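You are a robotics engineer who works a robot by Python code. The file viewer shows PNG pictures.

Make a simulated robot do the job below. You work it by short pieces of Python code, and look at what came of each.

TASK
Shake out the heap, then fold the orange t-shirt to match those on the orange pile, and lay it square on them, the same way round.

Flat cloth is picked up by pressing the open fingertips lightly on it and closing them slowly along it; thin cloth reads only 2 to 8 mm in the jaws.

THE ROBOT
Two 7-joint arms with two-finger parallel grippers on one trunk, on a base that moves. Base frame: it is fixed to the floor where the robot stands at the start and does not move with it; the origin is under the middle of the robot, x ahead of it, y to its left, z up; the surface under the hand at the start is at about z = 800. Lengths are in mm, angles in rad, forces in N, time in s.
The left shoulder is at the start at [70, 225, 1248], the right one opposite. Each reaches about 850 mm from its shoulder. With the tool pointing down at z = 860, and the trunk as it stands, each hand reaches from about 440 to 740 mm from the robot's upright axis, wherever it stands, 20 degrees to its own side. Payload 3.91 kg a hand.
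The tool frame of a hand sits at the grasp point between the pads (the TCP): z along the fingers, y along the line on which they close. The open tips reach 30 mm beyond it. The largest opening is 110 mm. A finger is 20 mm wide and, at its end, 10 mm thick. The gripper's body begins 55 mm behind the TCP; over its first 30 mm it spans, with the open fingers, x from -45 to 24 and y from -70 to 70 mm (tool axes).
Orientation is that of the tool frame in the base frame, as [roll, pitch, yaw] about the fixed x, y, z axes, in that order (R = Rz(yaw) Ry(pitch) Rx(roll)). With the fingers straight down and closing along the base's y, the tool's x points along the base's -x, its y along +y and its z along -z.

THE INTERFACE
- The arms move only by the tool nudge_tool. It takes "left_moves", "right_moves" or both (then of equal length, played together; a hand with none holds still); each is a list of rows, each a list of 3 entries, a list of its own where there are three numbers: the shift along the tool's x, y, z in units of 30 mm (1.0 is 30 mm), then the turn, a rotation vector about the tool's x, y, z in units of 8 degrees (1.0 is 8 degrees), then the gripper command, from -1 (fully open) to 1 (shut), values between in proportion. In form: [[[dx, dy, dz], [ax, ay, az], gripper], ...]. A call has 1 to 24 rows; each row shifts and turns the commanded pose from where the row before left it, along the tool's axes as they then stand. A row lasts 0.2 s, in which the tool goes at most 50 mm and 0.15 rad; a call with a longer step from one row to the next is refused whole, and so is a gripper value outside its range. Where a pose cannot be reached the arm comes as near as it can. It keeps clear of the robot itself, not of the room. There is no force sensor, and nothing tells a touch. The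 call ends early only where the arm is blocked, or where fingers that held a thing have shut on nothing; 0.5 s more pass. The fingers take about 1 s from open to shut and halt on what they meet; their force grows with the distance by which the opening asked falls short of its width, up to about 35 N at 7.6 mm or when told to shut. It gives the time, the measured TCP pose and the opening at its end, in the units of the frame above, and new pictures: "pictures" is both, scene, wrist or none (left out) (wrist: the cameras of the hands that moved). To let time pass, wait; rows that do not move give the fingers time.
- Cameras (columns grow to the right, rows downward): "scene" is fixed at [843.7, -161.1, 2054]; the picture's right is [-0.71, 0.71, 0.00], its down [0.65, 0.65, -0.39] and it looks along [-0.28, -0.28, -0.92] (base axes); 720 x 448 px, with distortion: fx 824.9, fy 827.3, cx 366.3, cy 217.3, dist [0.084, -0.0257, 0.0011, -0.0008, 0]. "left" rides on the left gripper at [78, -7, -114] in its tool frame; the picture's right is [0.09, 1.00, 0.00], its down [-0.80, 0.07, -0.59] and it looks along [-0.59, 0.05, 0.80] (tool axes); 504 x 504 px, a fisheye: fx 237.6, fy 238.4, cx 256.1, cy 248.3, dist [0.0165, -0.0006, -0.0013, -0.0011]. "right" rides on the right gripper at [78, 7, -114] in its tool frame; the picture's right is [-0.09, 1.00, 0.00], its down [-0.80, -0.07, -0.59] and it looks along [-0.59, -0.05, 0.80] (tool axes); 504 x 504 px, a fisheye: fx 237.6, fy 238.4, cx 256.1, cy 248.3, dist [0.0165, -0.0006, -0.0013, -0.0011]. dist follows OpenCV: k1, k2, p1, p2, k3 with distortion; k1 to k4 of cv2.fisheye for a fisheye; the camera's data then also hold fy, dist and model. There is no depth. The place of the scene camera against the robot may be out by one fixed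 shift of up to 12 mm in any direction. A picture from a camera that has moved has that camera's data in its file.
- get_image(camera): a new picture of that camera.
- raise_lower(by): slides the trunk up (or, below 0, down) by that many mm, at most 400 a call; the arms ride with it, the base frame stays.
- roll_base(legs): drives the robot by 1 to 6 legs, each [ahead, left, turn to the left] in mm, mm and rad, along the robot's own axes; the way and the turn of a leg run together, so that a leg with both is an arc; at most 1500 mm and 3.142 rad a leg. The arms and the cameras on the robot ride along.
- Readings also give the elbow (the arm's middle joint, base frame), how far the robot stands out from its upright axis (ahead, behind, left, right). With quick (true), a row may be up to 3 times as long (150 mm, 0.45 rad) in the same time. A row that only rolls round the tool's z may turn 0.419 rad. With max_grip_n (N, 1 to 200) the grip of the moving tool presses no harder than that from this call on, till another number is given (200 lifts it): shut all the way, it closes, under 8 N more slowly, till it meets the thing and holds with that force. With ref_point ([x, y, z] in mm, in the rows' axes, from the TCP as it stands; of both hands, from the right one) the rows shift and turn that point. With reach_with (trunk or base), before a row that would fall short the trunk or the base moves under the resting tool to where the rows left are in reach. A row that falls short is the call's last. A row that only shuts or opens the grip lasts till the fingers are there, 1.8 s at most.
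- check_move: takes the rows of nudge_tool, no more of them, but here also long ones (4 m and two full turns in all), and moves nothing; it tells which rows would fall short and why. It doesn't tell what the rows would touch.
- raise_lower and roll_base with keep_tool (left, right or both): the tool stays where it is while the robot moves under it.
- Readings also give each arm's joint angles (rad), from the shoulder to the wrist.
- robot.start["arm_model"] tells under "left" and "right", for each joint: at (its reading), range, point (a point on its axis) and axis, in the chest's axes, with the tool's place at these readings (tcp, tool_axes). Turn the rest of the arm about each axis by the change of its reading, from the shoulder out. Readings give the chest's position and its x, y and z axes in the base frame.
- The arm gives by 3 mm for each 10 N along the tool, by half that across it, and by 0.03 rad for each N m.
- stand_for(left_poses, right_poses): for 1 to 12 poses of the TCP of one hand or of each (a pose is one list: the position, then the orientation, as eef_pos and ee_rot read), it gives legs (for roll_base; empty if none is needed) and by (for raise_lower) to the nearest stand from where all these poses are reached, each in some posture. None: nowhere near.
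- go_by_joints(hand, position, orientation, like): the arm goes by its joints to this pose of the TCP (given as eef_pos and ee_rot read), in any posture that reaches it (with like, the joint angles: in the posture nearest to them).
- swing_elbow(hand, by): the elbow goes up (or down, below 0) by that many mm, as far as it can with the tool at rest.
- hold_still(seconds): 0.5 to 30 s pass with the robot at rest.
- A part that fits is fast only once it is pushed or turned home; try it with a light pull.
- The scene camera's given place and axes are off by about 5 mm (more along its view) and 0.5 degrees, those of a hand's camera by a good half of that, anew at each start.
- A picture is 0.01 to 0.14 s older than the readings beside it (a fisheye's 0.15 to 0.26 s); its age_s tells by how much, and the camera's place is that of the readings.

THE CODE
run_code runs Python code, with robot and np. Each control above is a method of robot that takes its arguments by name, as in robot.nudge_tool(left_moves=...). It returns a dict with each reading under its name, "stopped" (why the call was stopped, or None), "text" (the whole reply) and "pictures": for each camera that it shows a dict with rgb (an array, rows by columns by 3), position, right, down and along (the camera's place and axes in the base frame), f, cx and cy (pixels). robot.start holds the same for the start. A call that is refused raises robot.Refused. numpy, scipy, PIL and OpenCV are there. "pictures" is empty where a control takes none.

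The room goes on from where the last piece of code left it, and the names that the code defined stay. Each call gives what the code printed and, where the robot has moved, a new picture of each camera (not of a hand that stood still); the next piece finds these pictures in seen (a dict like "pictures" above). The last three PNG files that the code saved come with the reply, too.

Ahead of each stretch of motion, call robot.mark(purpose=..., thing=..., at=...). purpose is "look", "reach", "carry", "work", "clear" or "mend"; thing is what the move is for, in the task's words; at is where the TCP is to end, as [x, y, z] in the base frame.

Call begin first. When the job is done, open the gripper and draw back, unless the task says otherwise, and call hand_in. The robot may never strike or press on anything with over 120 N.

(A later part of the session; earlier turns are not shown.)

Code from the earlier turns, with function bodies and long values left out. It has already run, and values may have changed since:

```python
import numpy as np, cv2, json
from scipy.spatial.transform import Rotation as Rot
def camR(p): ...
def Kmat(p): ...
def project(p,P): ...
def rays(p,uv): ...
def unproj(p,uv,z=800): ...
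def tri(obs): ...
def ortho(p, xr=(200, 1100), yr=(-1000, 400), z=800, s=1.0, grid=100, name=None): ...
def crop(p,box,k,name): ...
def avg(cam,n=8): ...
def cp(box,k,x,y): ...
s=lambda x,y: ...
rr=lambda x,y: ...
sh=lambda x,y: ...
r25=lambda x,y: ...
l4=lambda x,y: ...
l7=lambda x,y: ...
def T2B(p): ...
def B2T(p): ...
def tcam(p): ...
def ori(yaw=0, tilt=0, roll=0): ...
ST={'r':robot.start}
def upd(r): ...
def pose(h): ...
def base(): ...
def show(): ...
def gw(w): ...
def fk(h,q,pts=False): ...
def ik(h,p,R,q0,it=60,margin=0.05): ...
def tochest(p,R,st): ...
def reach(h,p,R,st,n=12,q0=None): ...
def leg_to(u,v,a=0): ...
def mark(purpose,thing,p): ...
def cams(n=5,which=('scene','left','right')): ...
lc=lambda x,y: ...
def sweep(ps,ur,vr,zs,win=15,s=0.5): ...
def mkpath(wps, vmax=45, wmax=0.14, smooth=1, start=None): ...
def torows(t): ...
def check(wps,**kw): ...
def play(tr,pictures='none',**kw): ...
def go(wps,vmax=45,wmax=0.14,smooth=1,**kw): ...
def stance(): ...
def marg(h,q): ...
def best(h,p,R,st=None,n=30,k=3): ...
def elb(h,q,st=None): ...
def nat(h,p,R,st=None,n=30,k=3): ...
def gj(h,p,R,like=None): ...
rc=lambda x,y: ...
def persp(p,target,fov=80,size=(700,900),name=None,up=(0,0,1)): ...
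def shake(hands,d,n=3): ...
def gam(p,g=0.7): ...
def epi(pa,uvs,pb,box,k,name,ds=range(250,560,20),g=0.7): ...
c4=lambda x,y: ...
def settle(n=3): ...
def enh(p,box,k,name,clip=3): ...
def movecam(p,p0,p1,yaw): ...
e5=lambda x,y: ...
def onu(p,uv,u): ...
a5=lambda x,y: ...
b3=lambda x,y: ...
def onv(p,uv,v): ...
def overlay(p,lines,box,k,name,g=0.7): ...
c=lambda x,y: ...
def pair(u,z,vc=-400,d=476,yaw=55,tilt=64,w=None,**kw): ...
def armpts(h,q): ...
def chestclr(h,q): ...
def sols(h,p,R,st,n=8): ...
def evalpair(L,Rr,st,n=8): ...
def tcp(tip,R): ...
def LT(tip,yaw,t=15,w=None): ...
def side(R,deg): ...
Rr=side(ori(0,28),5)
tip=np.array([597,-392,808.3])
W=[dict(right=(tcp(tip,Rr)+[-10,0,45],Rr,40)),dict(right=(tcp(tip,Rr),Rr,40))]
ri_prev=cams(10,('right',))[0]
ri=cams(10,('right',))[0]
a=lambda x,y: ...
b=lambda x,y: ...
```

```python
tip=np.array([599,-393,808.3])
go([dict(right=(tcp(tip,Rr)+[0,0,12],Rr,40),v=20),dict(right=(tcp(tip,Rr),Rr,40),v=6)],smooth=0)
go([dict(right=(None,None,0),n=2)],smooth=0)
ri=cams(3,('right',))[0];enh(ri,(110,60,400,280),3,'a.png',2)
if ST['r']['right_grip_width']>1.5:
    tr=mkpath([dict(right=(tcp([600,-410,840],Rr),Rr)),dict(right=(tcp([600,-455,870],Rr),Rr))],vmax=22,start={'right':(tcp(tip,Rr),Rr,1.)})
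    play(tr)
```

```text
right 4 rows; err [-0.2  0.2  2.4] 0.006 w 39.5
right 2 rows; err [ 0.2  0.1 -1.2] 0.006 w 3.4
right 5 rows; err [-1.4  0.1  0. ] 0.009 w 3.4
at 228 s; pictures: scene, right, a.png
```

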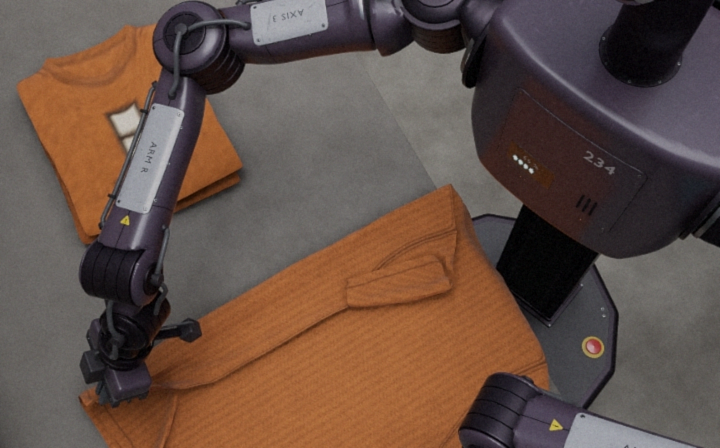

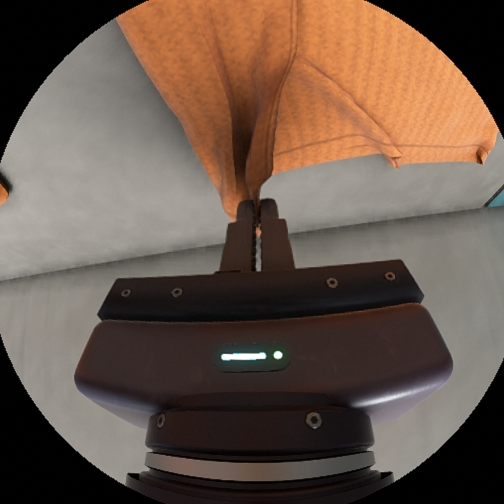

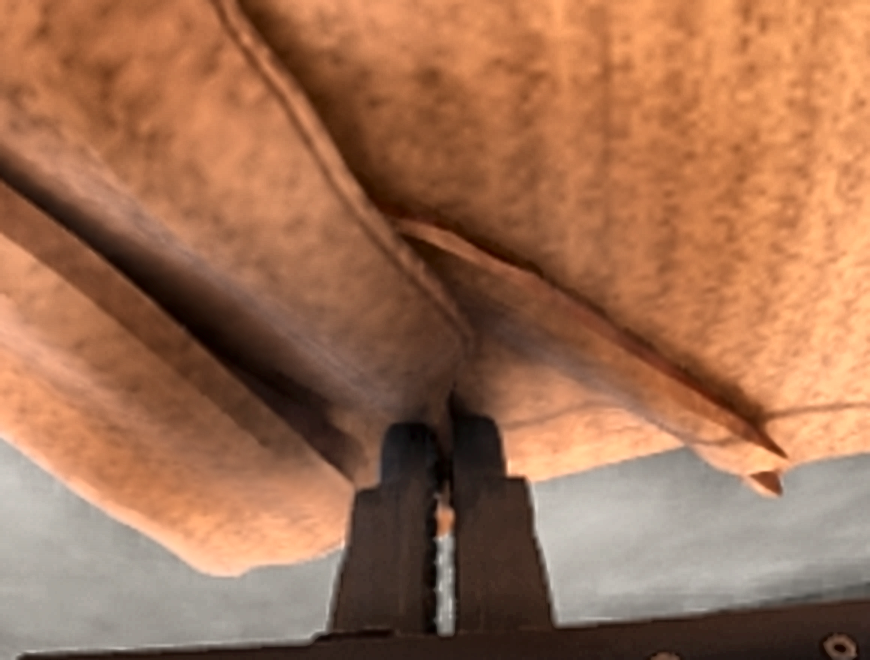

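```python
Ro=side(ori(0,28),-12)
go([dict(right=(tcp([600,-520,878],Rr),Rr)),dict(right=(tcp([600,-580,848],Ro),Ro)),dict(right=(tcp([600,-602,826],Ro),Ro))],vmax=22)
sc,ri=cams(5,('scene','right'))
ortho(sc,(-100,700),(-750,-150),z=805,s=1.5,grid=50,name='a.png')
ortho(ri,(350,750),(-700,-50),z=804,s=1.7,grid=50,name='b.png');
```

```text
right 8 rows; err [-0.4 -0.5  0.2] 0.007 w 3.0
at 231 s; pictures: scene, right, a.png, b.png
```

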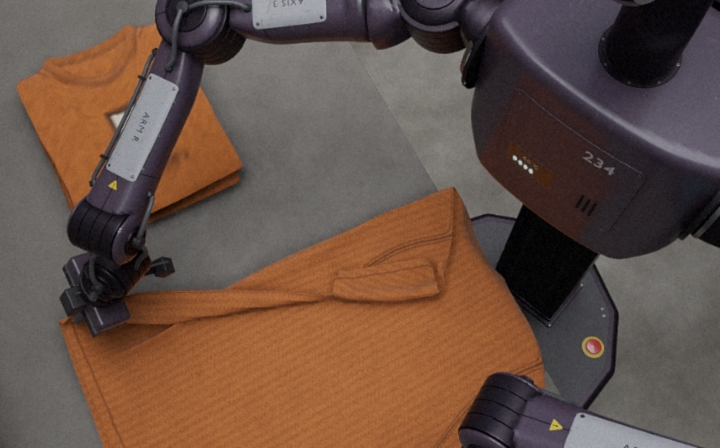

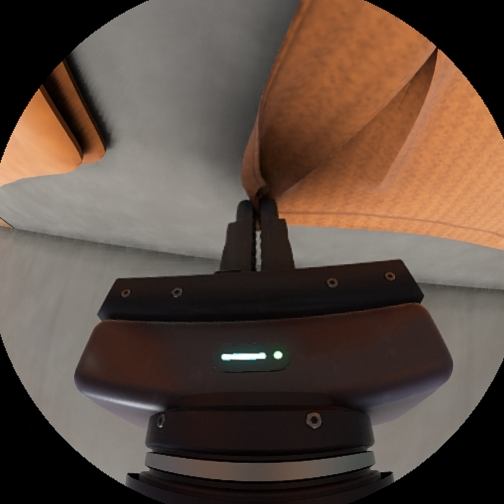

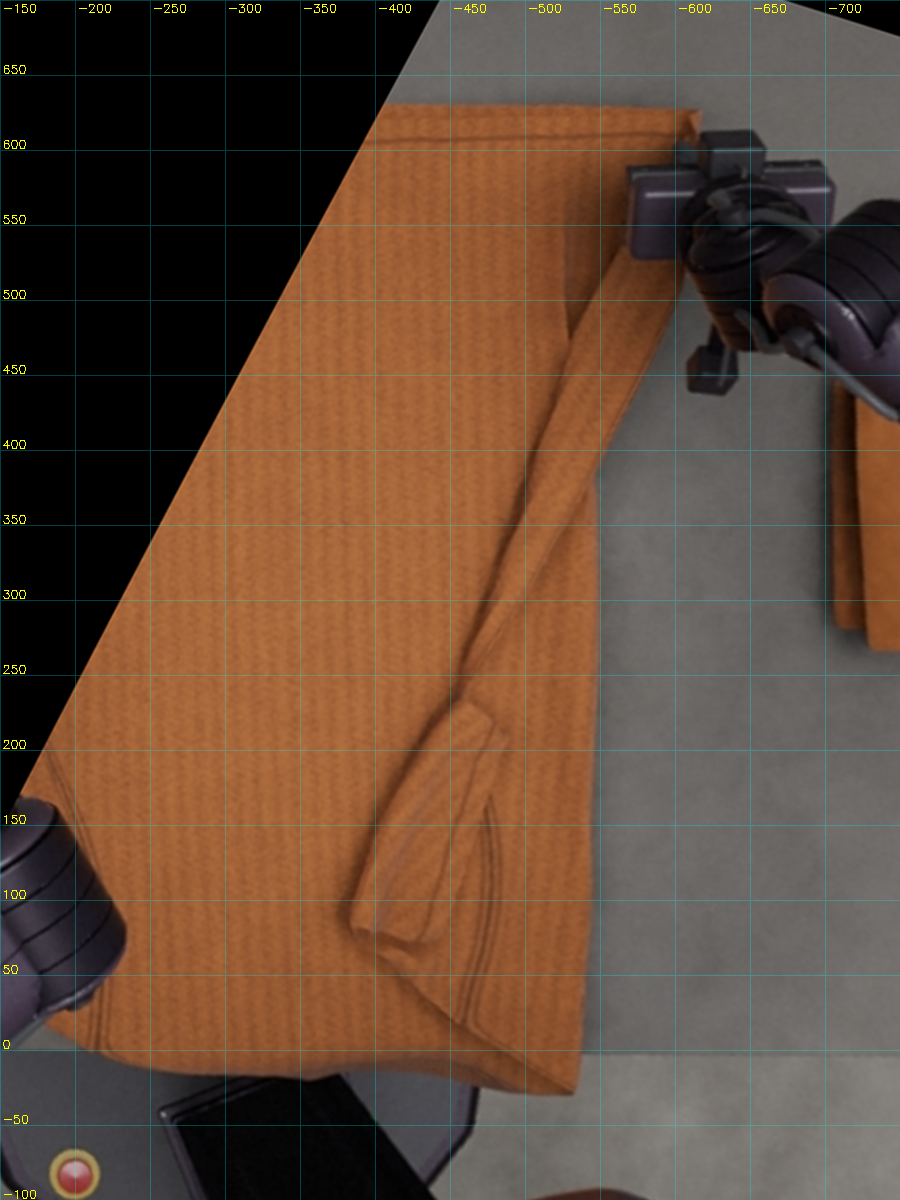

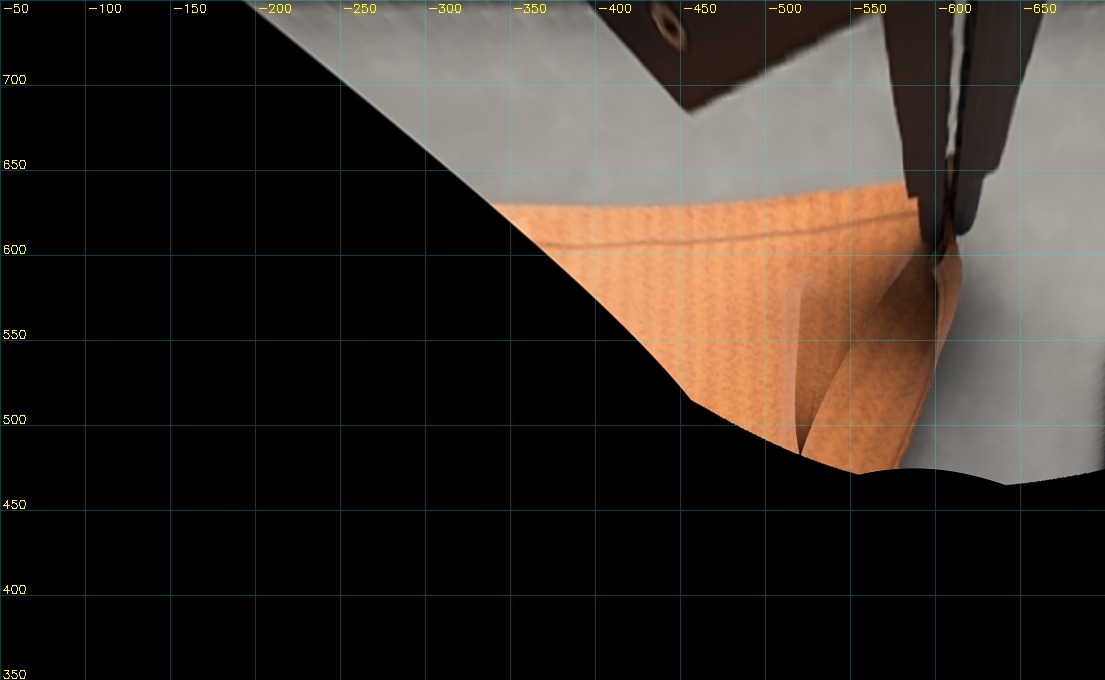

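```python
R2=side(ori(0,26),-28)
W=[dict(right=(tcp([599,-575,850],Ro),Ro)),dict(right=(tcp([600,-530,868],Ro),side(ori(0,27),-18))),dict(right=(tcp([602,-490,850],R2),R2)),dict(right=(tcp([603,-472,824],R2),R2))]
r=check(W)
if 'fall short' not in r['text']:
    mark('work','fold the right side of the t-shirt',W[-1]['right'][0])
    go(W,vmax=20)
    sc,ri=cams(5,('scene','right'))
    ortho(sc,(-100,700),(-750,-150),z=805,s=1.5,grid=50,name='a.png')
    ortho(ri,(350,750),(-700,-50),z=806,s=1.7,grid=50,name='b.png')
```

```text
4 rows: every row is in reach
right 10 rows; err [ 0.7  0.3 -0. ] 0.004 w 3.0
at 233 s; pictures: scene, right, a.png, b.png
```

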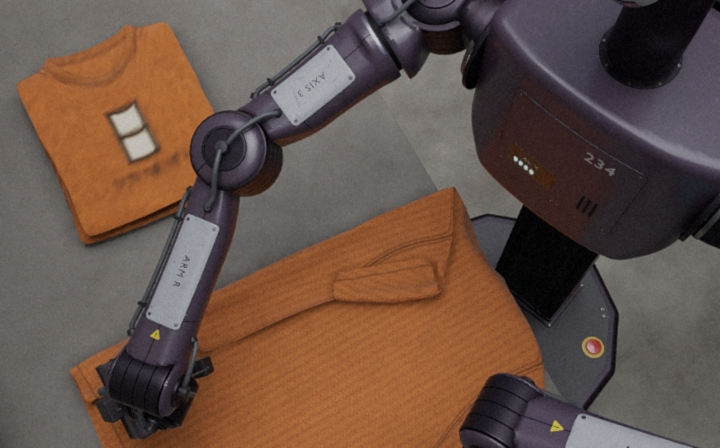

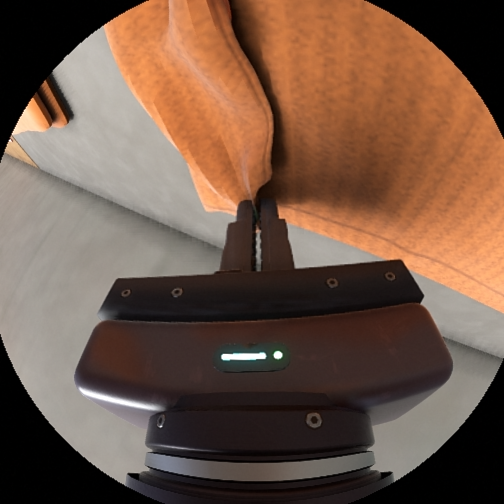

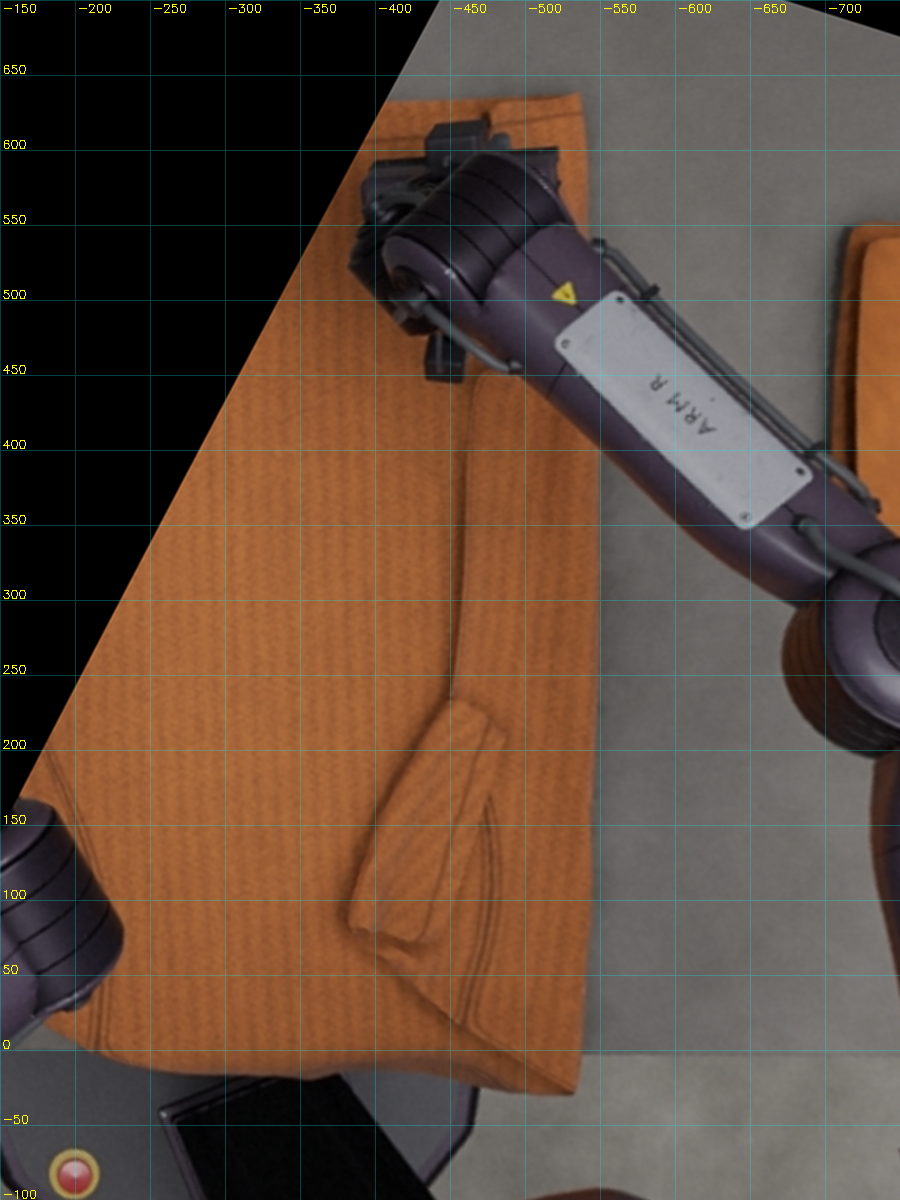

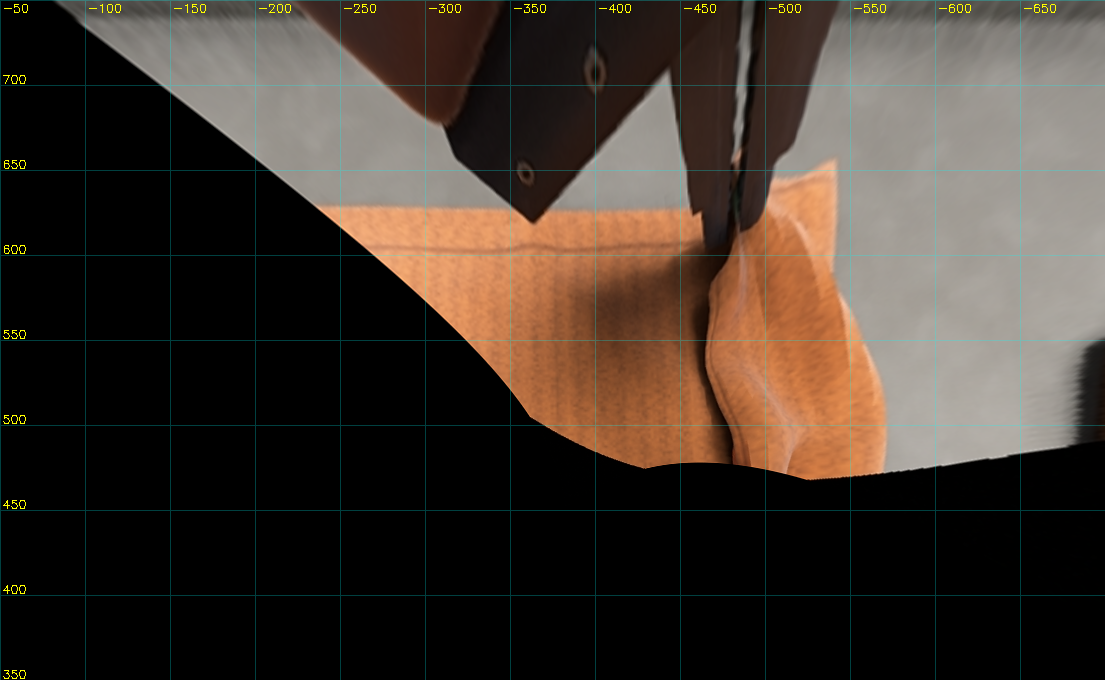

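```python
Rq=ori(0,36)
W=[dict(right=(tcp([605,-460,817],R2),R2),v=10),dict(right=(None,None,24))]
W2=[dict(right=(tcp([598,-440,855],R2),R2,28),v=25),dict(right=(tcp([590,-330,900],ori(0,30)),side(ori(0,32),-5),40)),
    dict(right=(tcp([590,-190,880],Rq),Rq,46),left=LT([95,-115,880],-200,0,46))]
r=check(W+W2+[dict(right=(tcp([597,-168,805],Rq),Rq,46),left=LT([85,-110,801],-200,0,46))])
go(W,smooth=0)
mark('reach','left side of the t-shirt',W2[-1]['right'][0])
if 'fall short' in r['text']: W2=W2[:2]
go(W2);show()
sc,le,ri=cams(6)
ortho(sc,(-100,700),(-750,-150),z=805,s=1.5,grid=50,name='a.png')
ortho(ri,(350,750),(-650,0),z=804,s=1.7,grid=50,name='b.png')
ortho(le,(-100,350),(-600,50),z=804,s=1.7,grid=50,name='c.png');
```

```text
10 rows: right hand would fall short: row 10 (row 10: the arm is stretched; short by 26.0 mm and 0.0 rad; the last pose is in reach with the trunk moved by -50.0 mm; with reach_with the robot looks for a place from which the rows are in reach)
right 3 rows; err [ 0.3  0.1 -0.2] 0.003 w 23.9
right 5 rows; err [-0.6  0.4  0. ] 0.003 w 40.3
left [ 149.1 -103.   979.1] z [-0.24  0.08 -0.97] y [-0.32 -0.95  0.  ] w 45.6 q [ 1.97  0.54 -2.15  2.02 -1.3   0.32 -0.91] elb [  25.   58. 1363.]
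right [ 574.4 -329.6  926. ] z [ 0.53 -0.08 -0.85] y [ 0.    1.   -0.09] w 40.3 q [ 1.31  0.42 -1.47  1.06 -1.14 -0.7   2.4 ] elb [ 306. -575. 1199.]
base [-131.7 -397.6   21.8] chest z 1269.1 clock 236.1 stopped None
at 236 s; pictures: scene, right, a.png, b.png, c.png
```

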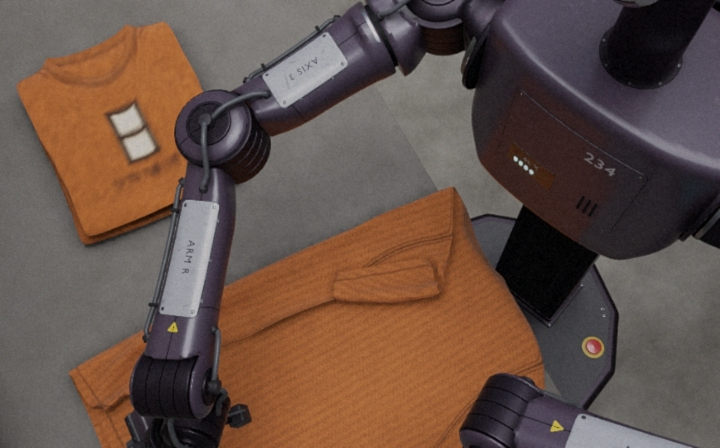

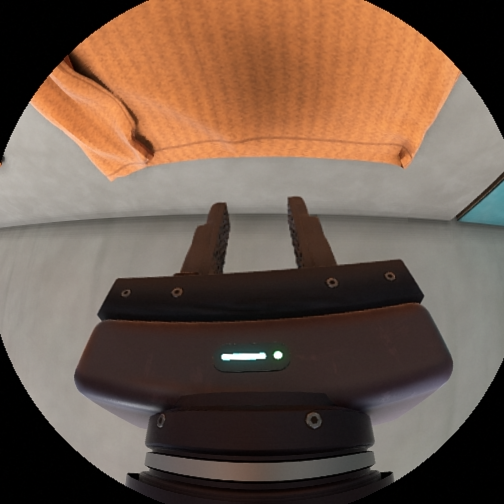

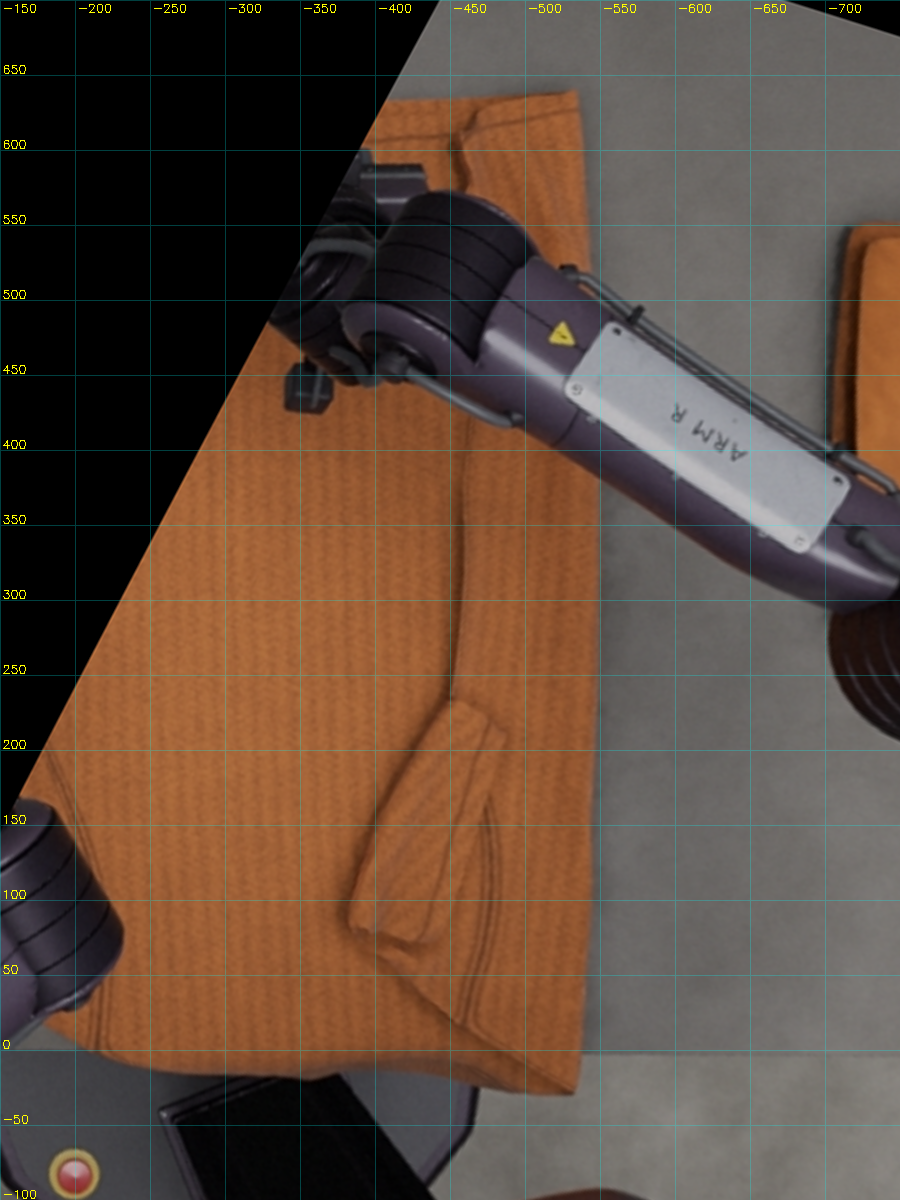

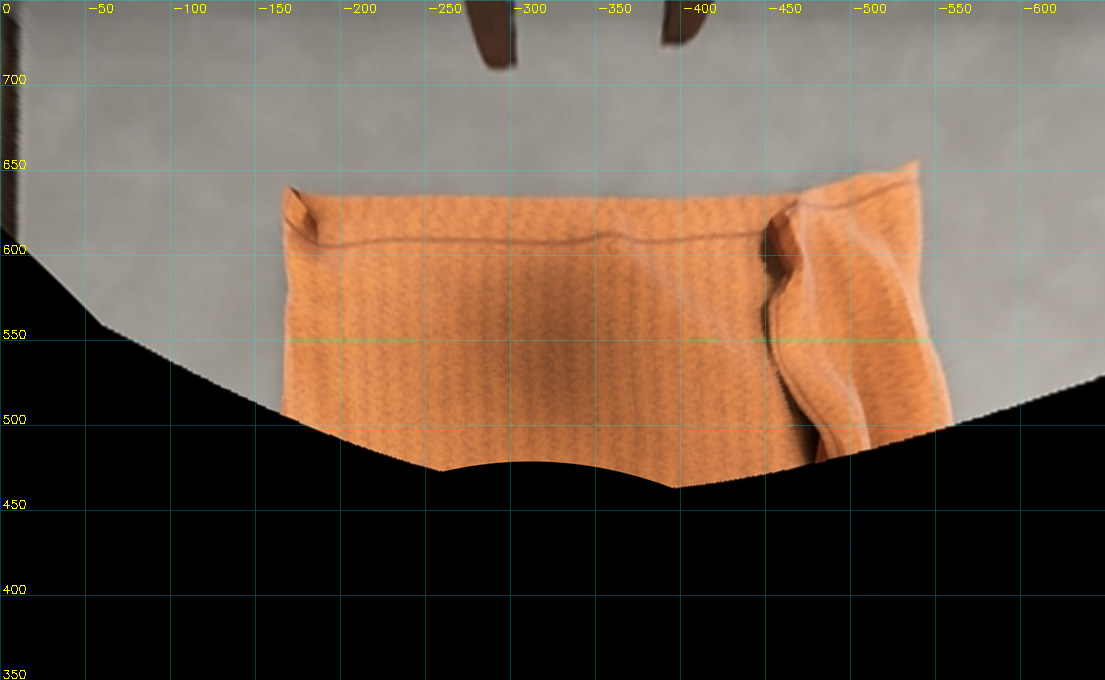

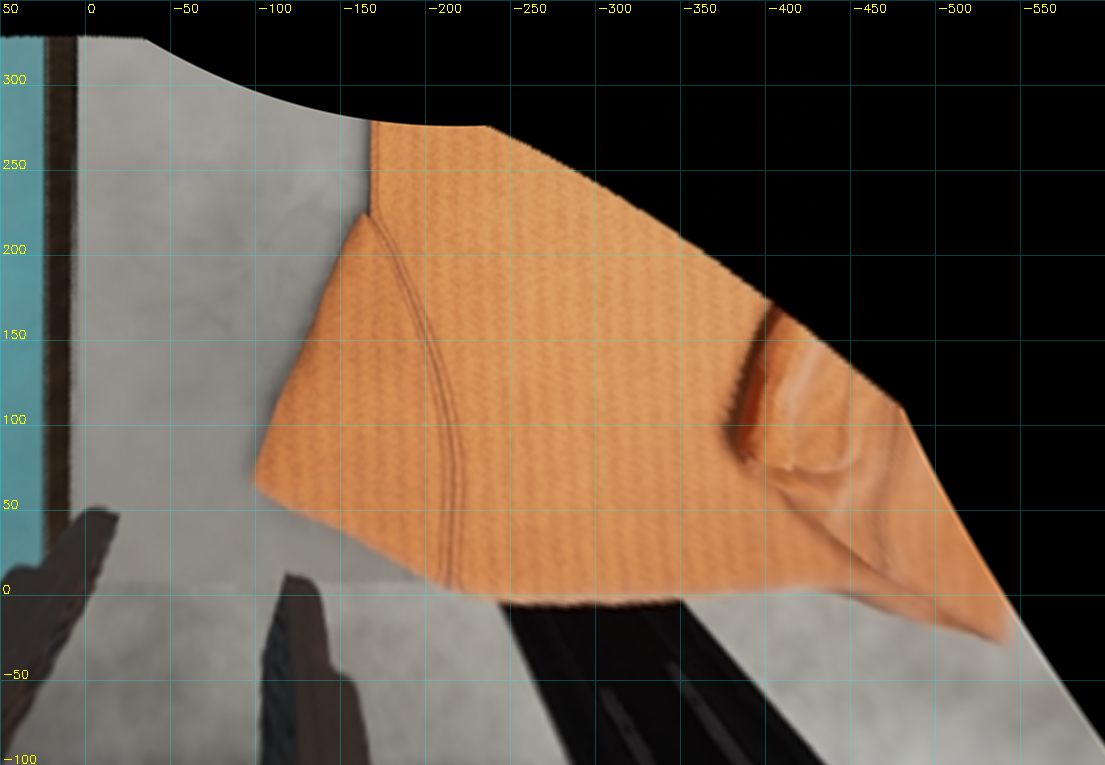

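```python
def RTp(tip,R,w=None): return (tcp(tip,R),R,w)
Rq=side(ori(0,36),3)
Lf=[(LT([92,-118,801],-202,0)[:2],RTp([600,-177,806],Rq)[:2]),(LT([92,-270,915],-190,8)[:2],RTp([602,-275,870],side(ori(0,32),15))[:2]),(LT([94,-405,835],-172,15)[:2],RTp([604,-351,818],side(ori(0,28),28))[:2])]
b=base()
for st in [(*b,1215),(*b,1190),(b[0],b[1]+25,b[2]+3,1240),(b[0]+20,b[1]+10,b[2]+5,1269)]:
    print(np.round(st),[evalpair(a,c,st,16) for a,c in Lf])
print(tri([(le,project(le,[85,-388,804])[0]),(sc,project(sc,[80,-383,805])[0])]))
```

```text
[-132. -398.   22. 1215.] [(41.71, 64.7, 219.73, 0.28, 0.31), (37.49, 60.5, 206.05, 0.25, 0.57), (31.4, 45.18, 155.65, 0.21, 0.69)]
[-132. -398.   22. 1190.] [(33.9, 69.02, 216.57, 0.23, 0.26), (33.52, 60.46, 209.39, 0.22, 0.34), (33.35, 39.23, 172.03, 0.22, 0.43)]
[-132. -373.   25. 1240.] [(53.82, 70.35, 220.12, 0.36, 0.51), (49.56, 49.56, 215.67, 0.35, 0.48), (17.99, 44.54, 155.16, 0.12, 0.56)]
[-112. -388.   27. 1269.] [(59.0, 76.62, 237.56, 0.39, 0.52), (36.85, 36.85, 225.38, 0.27, 0.67), (21.08, 43.21, 174.22, 0.14, 0.54)]
(array([  83.46, -384.13,  806.56]), [3.4, 3.4])
at 236 s; pictures: none, as the robot has not moved
```

```python
upd(robot.raise_lower(by=-60));show()
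Rq=side(ori(0,38),4)
tipR=np.array([600,-177,807.5]);tipL=np.array([92,-118,800.5])
H=[dict(right=RTp([592,-200,850],Rq,46),left=LT(tipL+[3,0,35],-202,0,46))]
D=[dict(right=RTp(tipR,Rq,46),left=LT(tipL,-202,0,46))]
def sR(t,s): return side(ori(0,t),s)
F=[dict(left=LT([92,-140,852],-200,0),right=RTp([600,-195,842],sR(36,8))),
   dict(left=LT([93,-205,908],-195,4),right=RTp([601,-235,868],sR(34,14))),
   dict(left=LT([93,-282,922],-188,8),right=RTp([602,-280,872],sR(32,20))),
   dict(left=LT([94,-350,895],-180,12),right=RTp([602,-318,854],sR(30,26))),
   dict(left=LT([94,-392,848],-174,15),right=RTp([602,-338,828],sR(28,28)))]
r=check(H+D+F)
if 'fall short' not in r['text']:
    go(H);show()
    le,ri=cams(6,('left','right'))
    ortho(ri,(450,700),(-400,-50),z=804,s=3,grid=25,name='b.png')
    ortho(le,(-50,250),(-350,0),z=804,s=3,grid=25,name='c.png')
```

```text
left [ 148.8 -103.1  919.7] z [-0.24  0.08 -0.97] y [-0.32 -0.95  0.  ] w 45.6 q [ 1.97  0.54 -2.15  2.02 -1.3   0.32 -0.91] elb [  24.   59. 1303.]
right [ 574.6 -330.2  866.7] z [ 0.53 -0.07 -0.84] y [-0.    1.   -0.09] w 40.3 q [ 1.31  0.42 -1.48  1.06 -1.14 -0.7   2.41] elb [ 306. -575. 1140.]
base [-131.7 -397.6   21.8] chest z 1209.1 clock 237.4 stopped None
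8 rows: every row is in reach
left 3 rows; err [-0.3  1.9 -0.6] 0.007 w 45.6
right 3 rows; err [ 0.7  0.8 -1.3] 0.008 w 46.0
left [  94.7 -116.1  864.9] z [-0. -0. -1.] y [-0.37 -0.93  0.  ] w 45.6 q [ 1.83  0.81 -2.2   2.31 -1.12 -0.15 -0.92] elb [ -33.  107. 1256.]
right [ 574.2 -200.9  872.3] z [ 0.61  0.05 -0.79] y [0.   1.   0.06] w 46.0 q [ 1.31  0.11 -1.49  0.76 -0.91 -0.71  2.37] elb [ 288. -484. 1135.]
base [-131.7 -397.6   21.8] chest z 1210.3 clock 239.3 stopped None
at 239 s; pictures: scene, right, left, b.png, c.png
```

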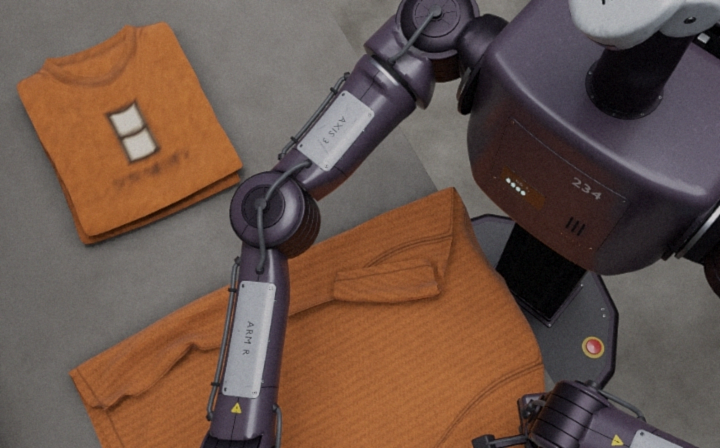

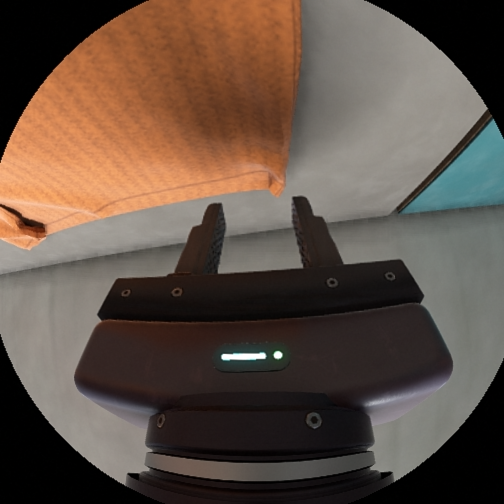

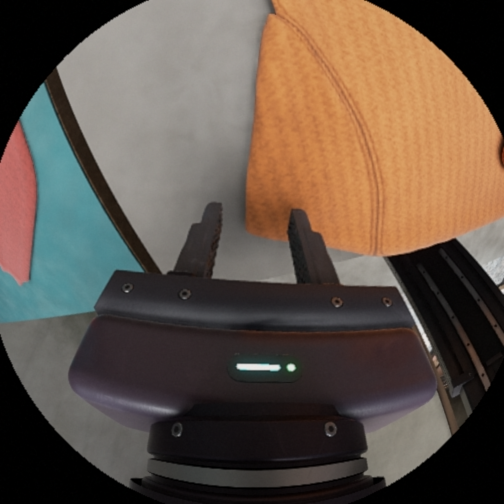

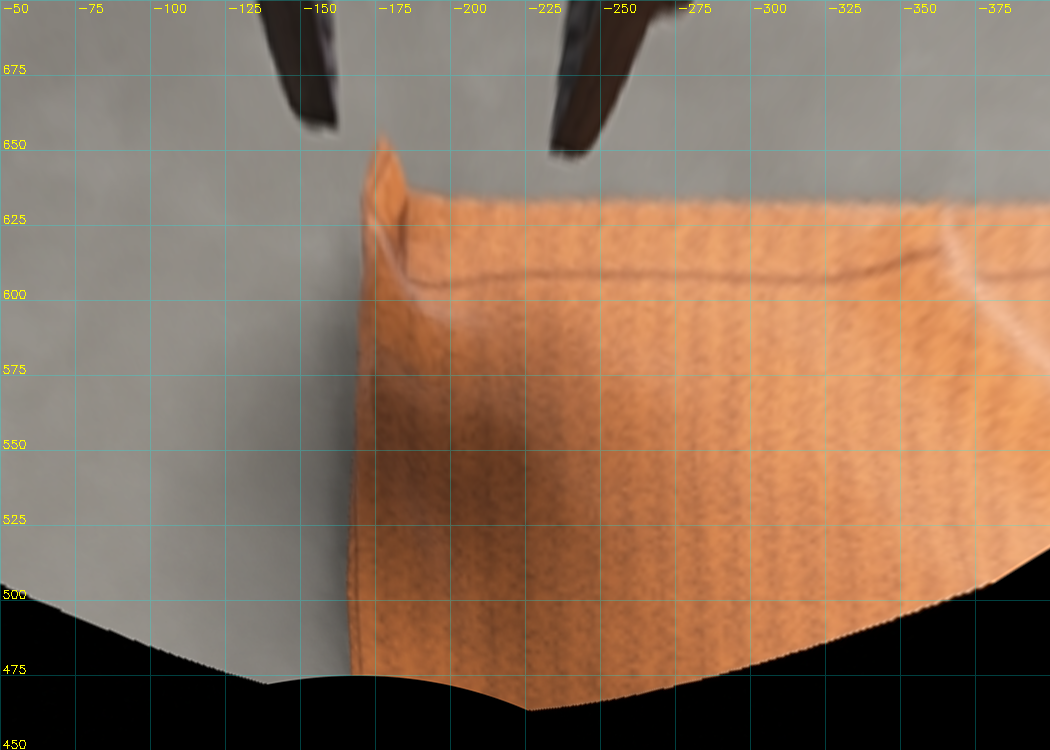

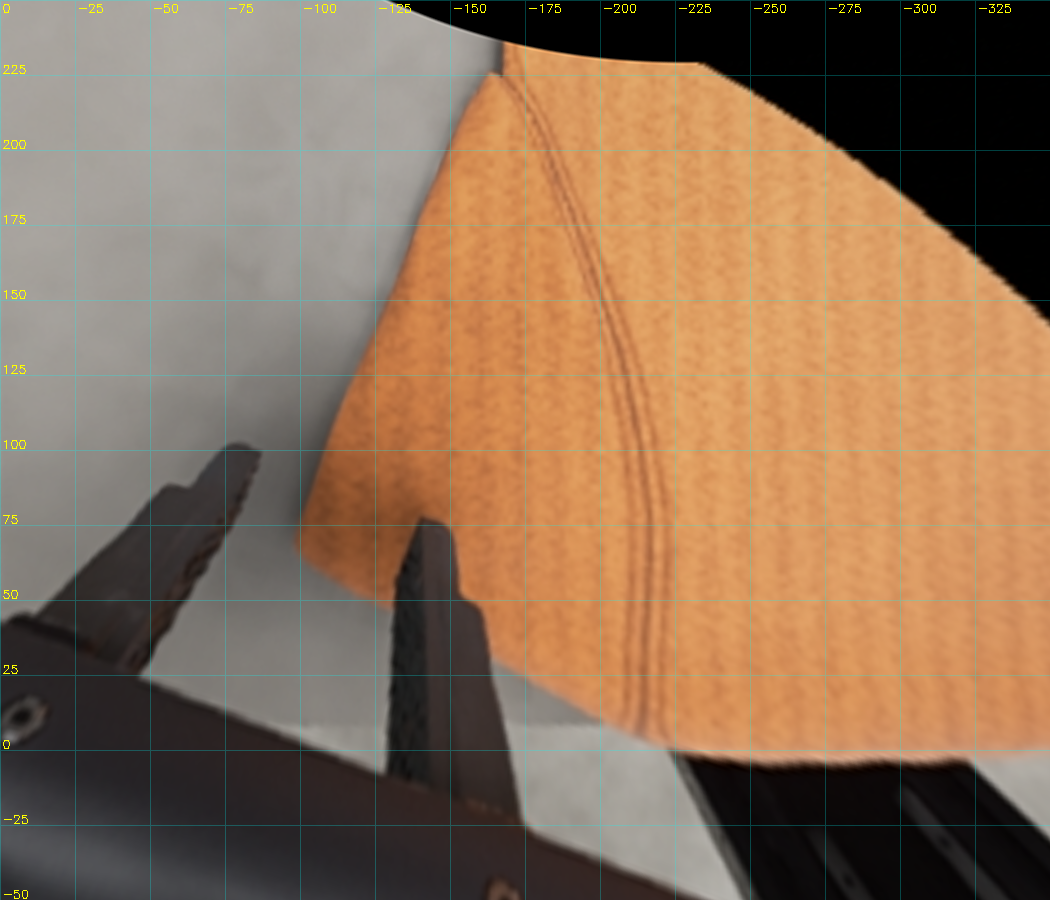

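```python
Rq=side(ori(0,38),-1);tipR=np.array([600,-178,806.3]);tipL=np.array([93,-116,800.3])
D=[dict(right=RTp(tipR+[0,0,13],Rq,46),left=LT(tipL+[0,0,13],-202,0,46),v=25),dict(right=RTp(tipR,Rq,46),left=LT(tipL,-202,0,46),v=7)]
r=check(D)
if 'fall short' not in r['text']:
    go(D,smooth=0)
    go([dict(left=(None,None,0),right=(None,None,0),n=3)],smooth=0);show()
```

```text
4 rows: every row is in reach
left 4 rows; err [-0.4 -1.   3.3] 0.01 w 45.2
right 4 rows; err [0.8 0.6 1.4] 0.009 w 46.0
left 3 rows; err [-0.2 -0.5  0.2] 0.004 w 7.6
right 3 rows; err [ 0.1 -0.1  0.3] 0.004 w 2.7
left [  92.4 -117.4  833.8] z [ 0. -0. -1.] y [-0.38 -0.92  0.  ] w 7.6 q [ 1.71  0.81 -2.18  2.25 -1.1  -0.24 -0.98] elb [ -29.  109. 1227.]
right [ 582.5 -177.   831.6] z [ 0.62 -0.01 -0.78] y [ 0.    1.   -0.01] w 2.7 q [ 1.25 -0.2  -1.41  0.23 -0.68 -0.68  2.  ] elb [ 240. -405. 1120.]
base [-131.7 -397.6   21.8] chest z 1209.1 clock 246.9 stopped None
at 247 s; pictures: scene, right, left
```

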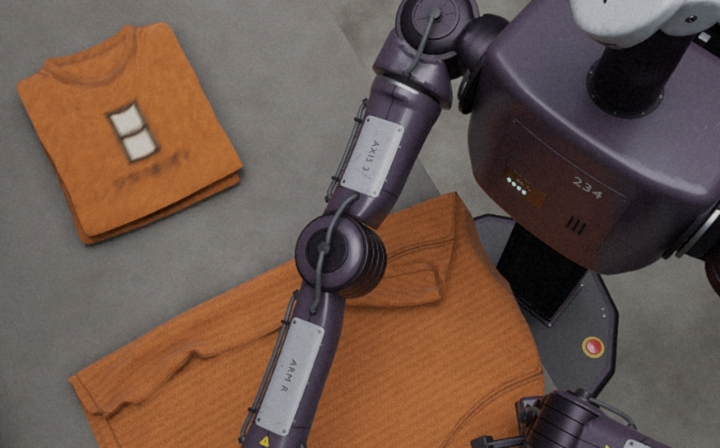

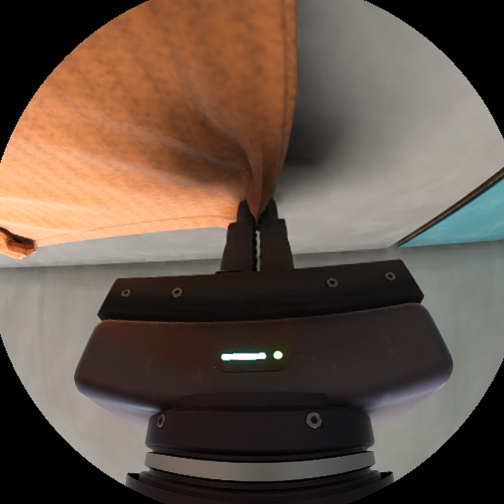

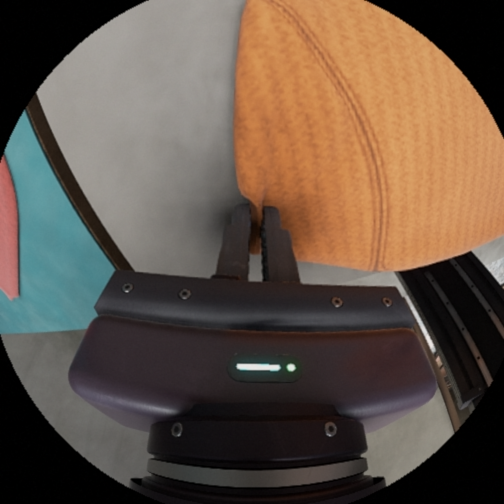

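```python
F=[dict(left=LT([92,-138,852],-200,0),right=RTp([600,-194,840],sR(36,6))),
   dict(left=LT([93,-200,905],-195,4),right=RTp([601,-230,866],sR(34,13))),
   dict(left=LT([93,-275,920],-188,8),right=RTp([602,-272,870],sR(32,20))),
   dict(left=LT([94,-345,895],-180,12),right=RTp([602,-312,853],sR(30,26))),
   dict(left=LT([94,-390,850],-174,15),right=RTp([603,-336,828],sR(28,28)))]
mark('work','fold the left side of the t-shirt',F[-1]['left'][0])
tr=mkpath(F,vmax=24,start={'left':LT(tipL,-202,0)[:2]+(1.,),'right':RTp(tipR,Rq)[:2]+(1.,)})
play(tr);show()
sc,le,ri=cams(6)
ortho(sc,(-100,700),(-750,-150),z=808,s=1.5,grid=50,name='a.png')
ortho(ri,(400,720),(-620,-120),z=808,s=2,grid=25,name='b.png')
ortho(le,(-80,270),(-620,-120),z=808,s=2,grid=25,name='c.png');
```

```text
left 18 rows; err [-1.2 -1.3 -0.5] 0.005 w 3.0
right 18 rows; err [ 0.1 -1.1 -0.8] 0.009 w 2.7
left [ 100.5 -390.5  878.5] z [-0.26 -0.03 -0.97] y [ 0.1 -1.  -0. ] w 3.0 q [ 1.69 -0.16 -1.9   1.88 -1.16  0.27  0.17] elb [ 140. -115. 1239.]
right [ 589.  -349.6  850.6] z [ 0.47  0.42 -0.77] y [0.   0.88 0.48] w 2.7 q [ 1.01  0.73 -1.17  1.25 -0.71 -0.34  2.22] elb [ 272. -679. 1092.]
base [-131.7 -397.6   21.8] chest z 1209.9 clock 251.1 stopped None
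at 251 s; pictures: scene, right, left, a.png, b.png, c.png
```

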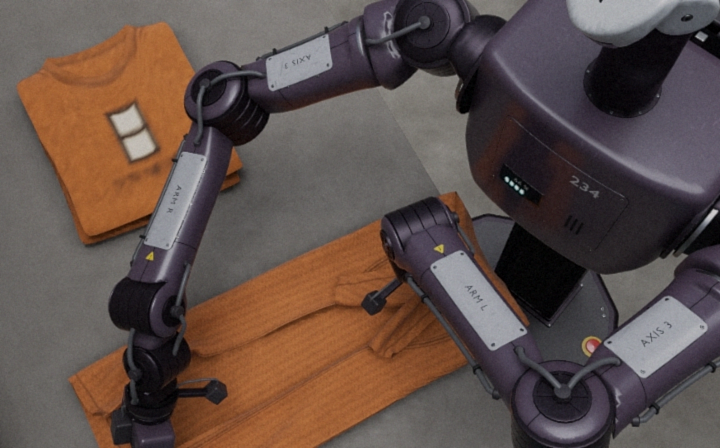

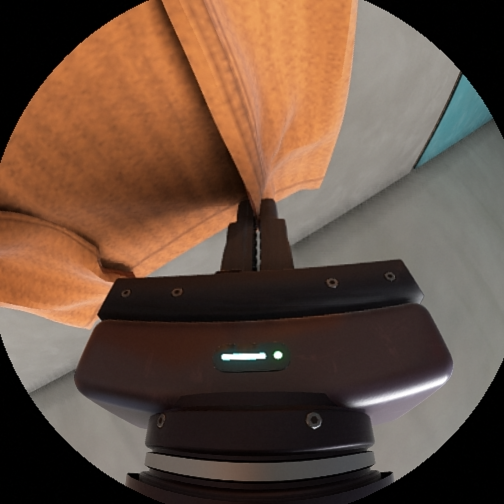

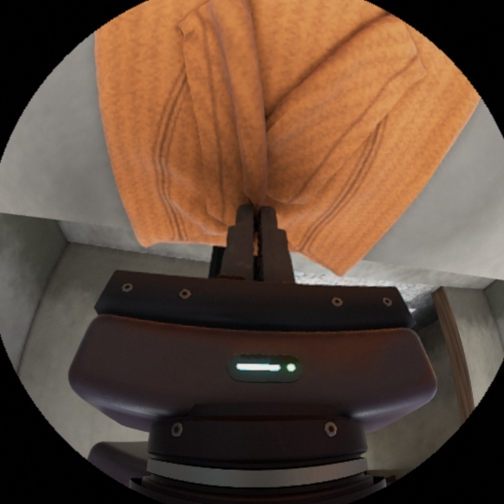

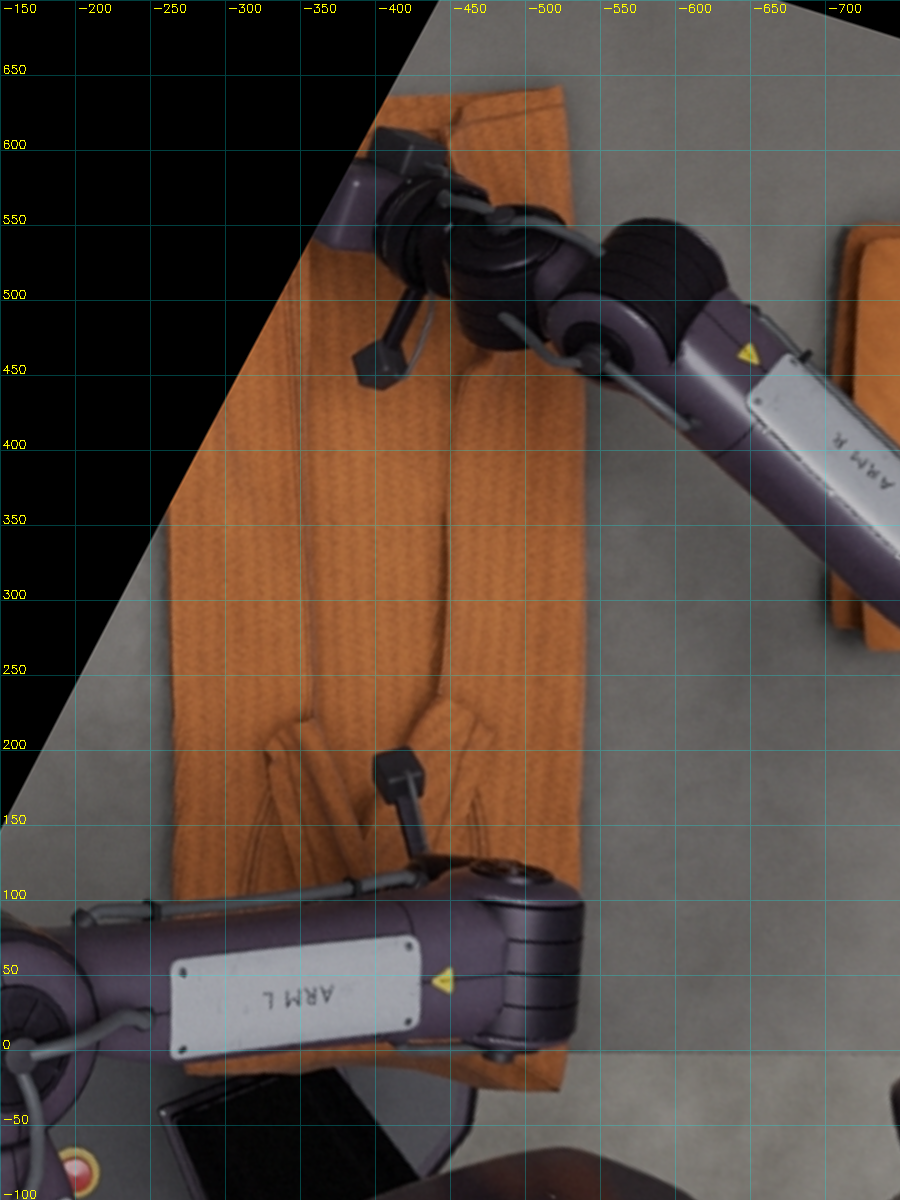

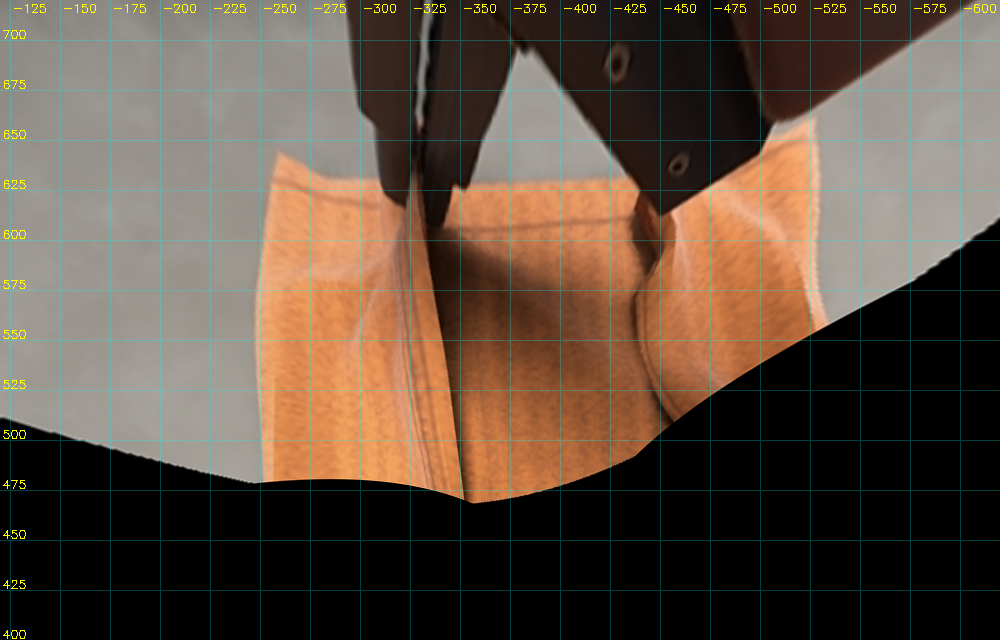

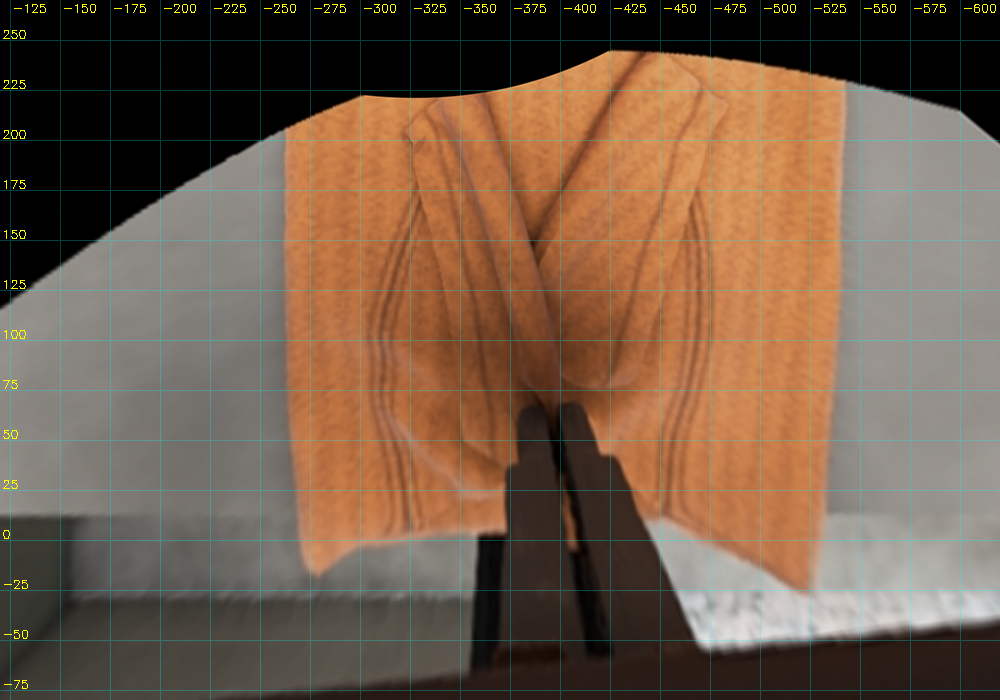

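```python
W=[dict(left=LT([94,-410,829],-172,15),right=RTp([603,-355,817],sR(28,28)),v=12),dict(left=(None,None,28),right=(None,None,24))]
W2=[dict(left=LT([100,-418,875],-172,15,30),right=RTp([595,-376,855],sR(28,28),28),v=25),dict(left=LT([200,-380,990],-178,8,40),right=RTp([560,-440,930],sR(20,5),46))]
r=check(W+W2)
if 'fall short' not in r['text']:
    go(W,smooth=0);mark('clear','left side of the t-shirt',W2[-1]['left'][0]);go(W2);show()
    sc,le,ri=cams(8)
    ortho(sc,(-100,700),(-750,-150),z=808,s=1.5,grid=50,name='a.png')
    ortho(ri,(350,720),(-620,-170),z=808,s=2,grid=25,name='b.png')
    ortho(le,(-80,450),(-620,-170),z=808,s=2,grid=25,name='c.png')
```

```text
8 rows: every row is in reach
left 4 rows; err [0.  0.  0.5] 0.002 w 28.1
right 4 rows; err [ 0.4 -0.3  0.3] 0.007 w 23.6
left 6 rows; err [-0.6  0.6 -0.6] 0.006 w 40.3
right 6 rows; err [-1.2  2.   0.8] 0.005 w 45.6
left [ 203.5 -379.3 1019.1] z [-0.14 -0.01 -0.99] y [ 0.03 -1.    0.01] w 40.3 q [ 2.12 -0.13 -1.8   1.72 -1.18  0.63 -0.04] elb [ 102. -121. 1361.]
right [ 548.5 -440.4  958.9] z [ 0.34  0.08 -0.94] y [0.   1.   0.09] w 45.6 q [ 1.37  0.83 -1.25  1.4  -1.43 -0.39  2.46] elb [ 290. -693. 1173.]
base [-131.7 -397.6   21.8] chest z 1210.1 clock 255.5 stopped None
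at 256 s; pictures: scene, right, left, a.png, b.png, c.png
```

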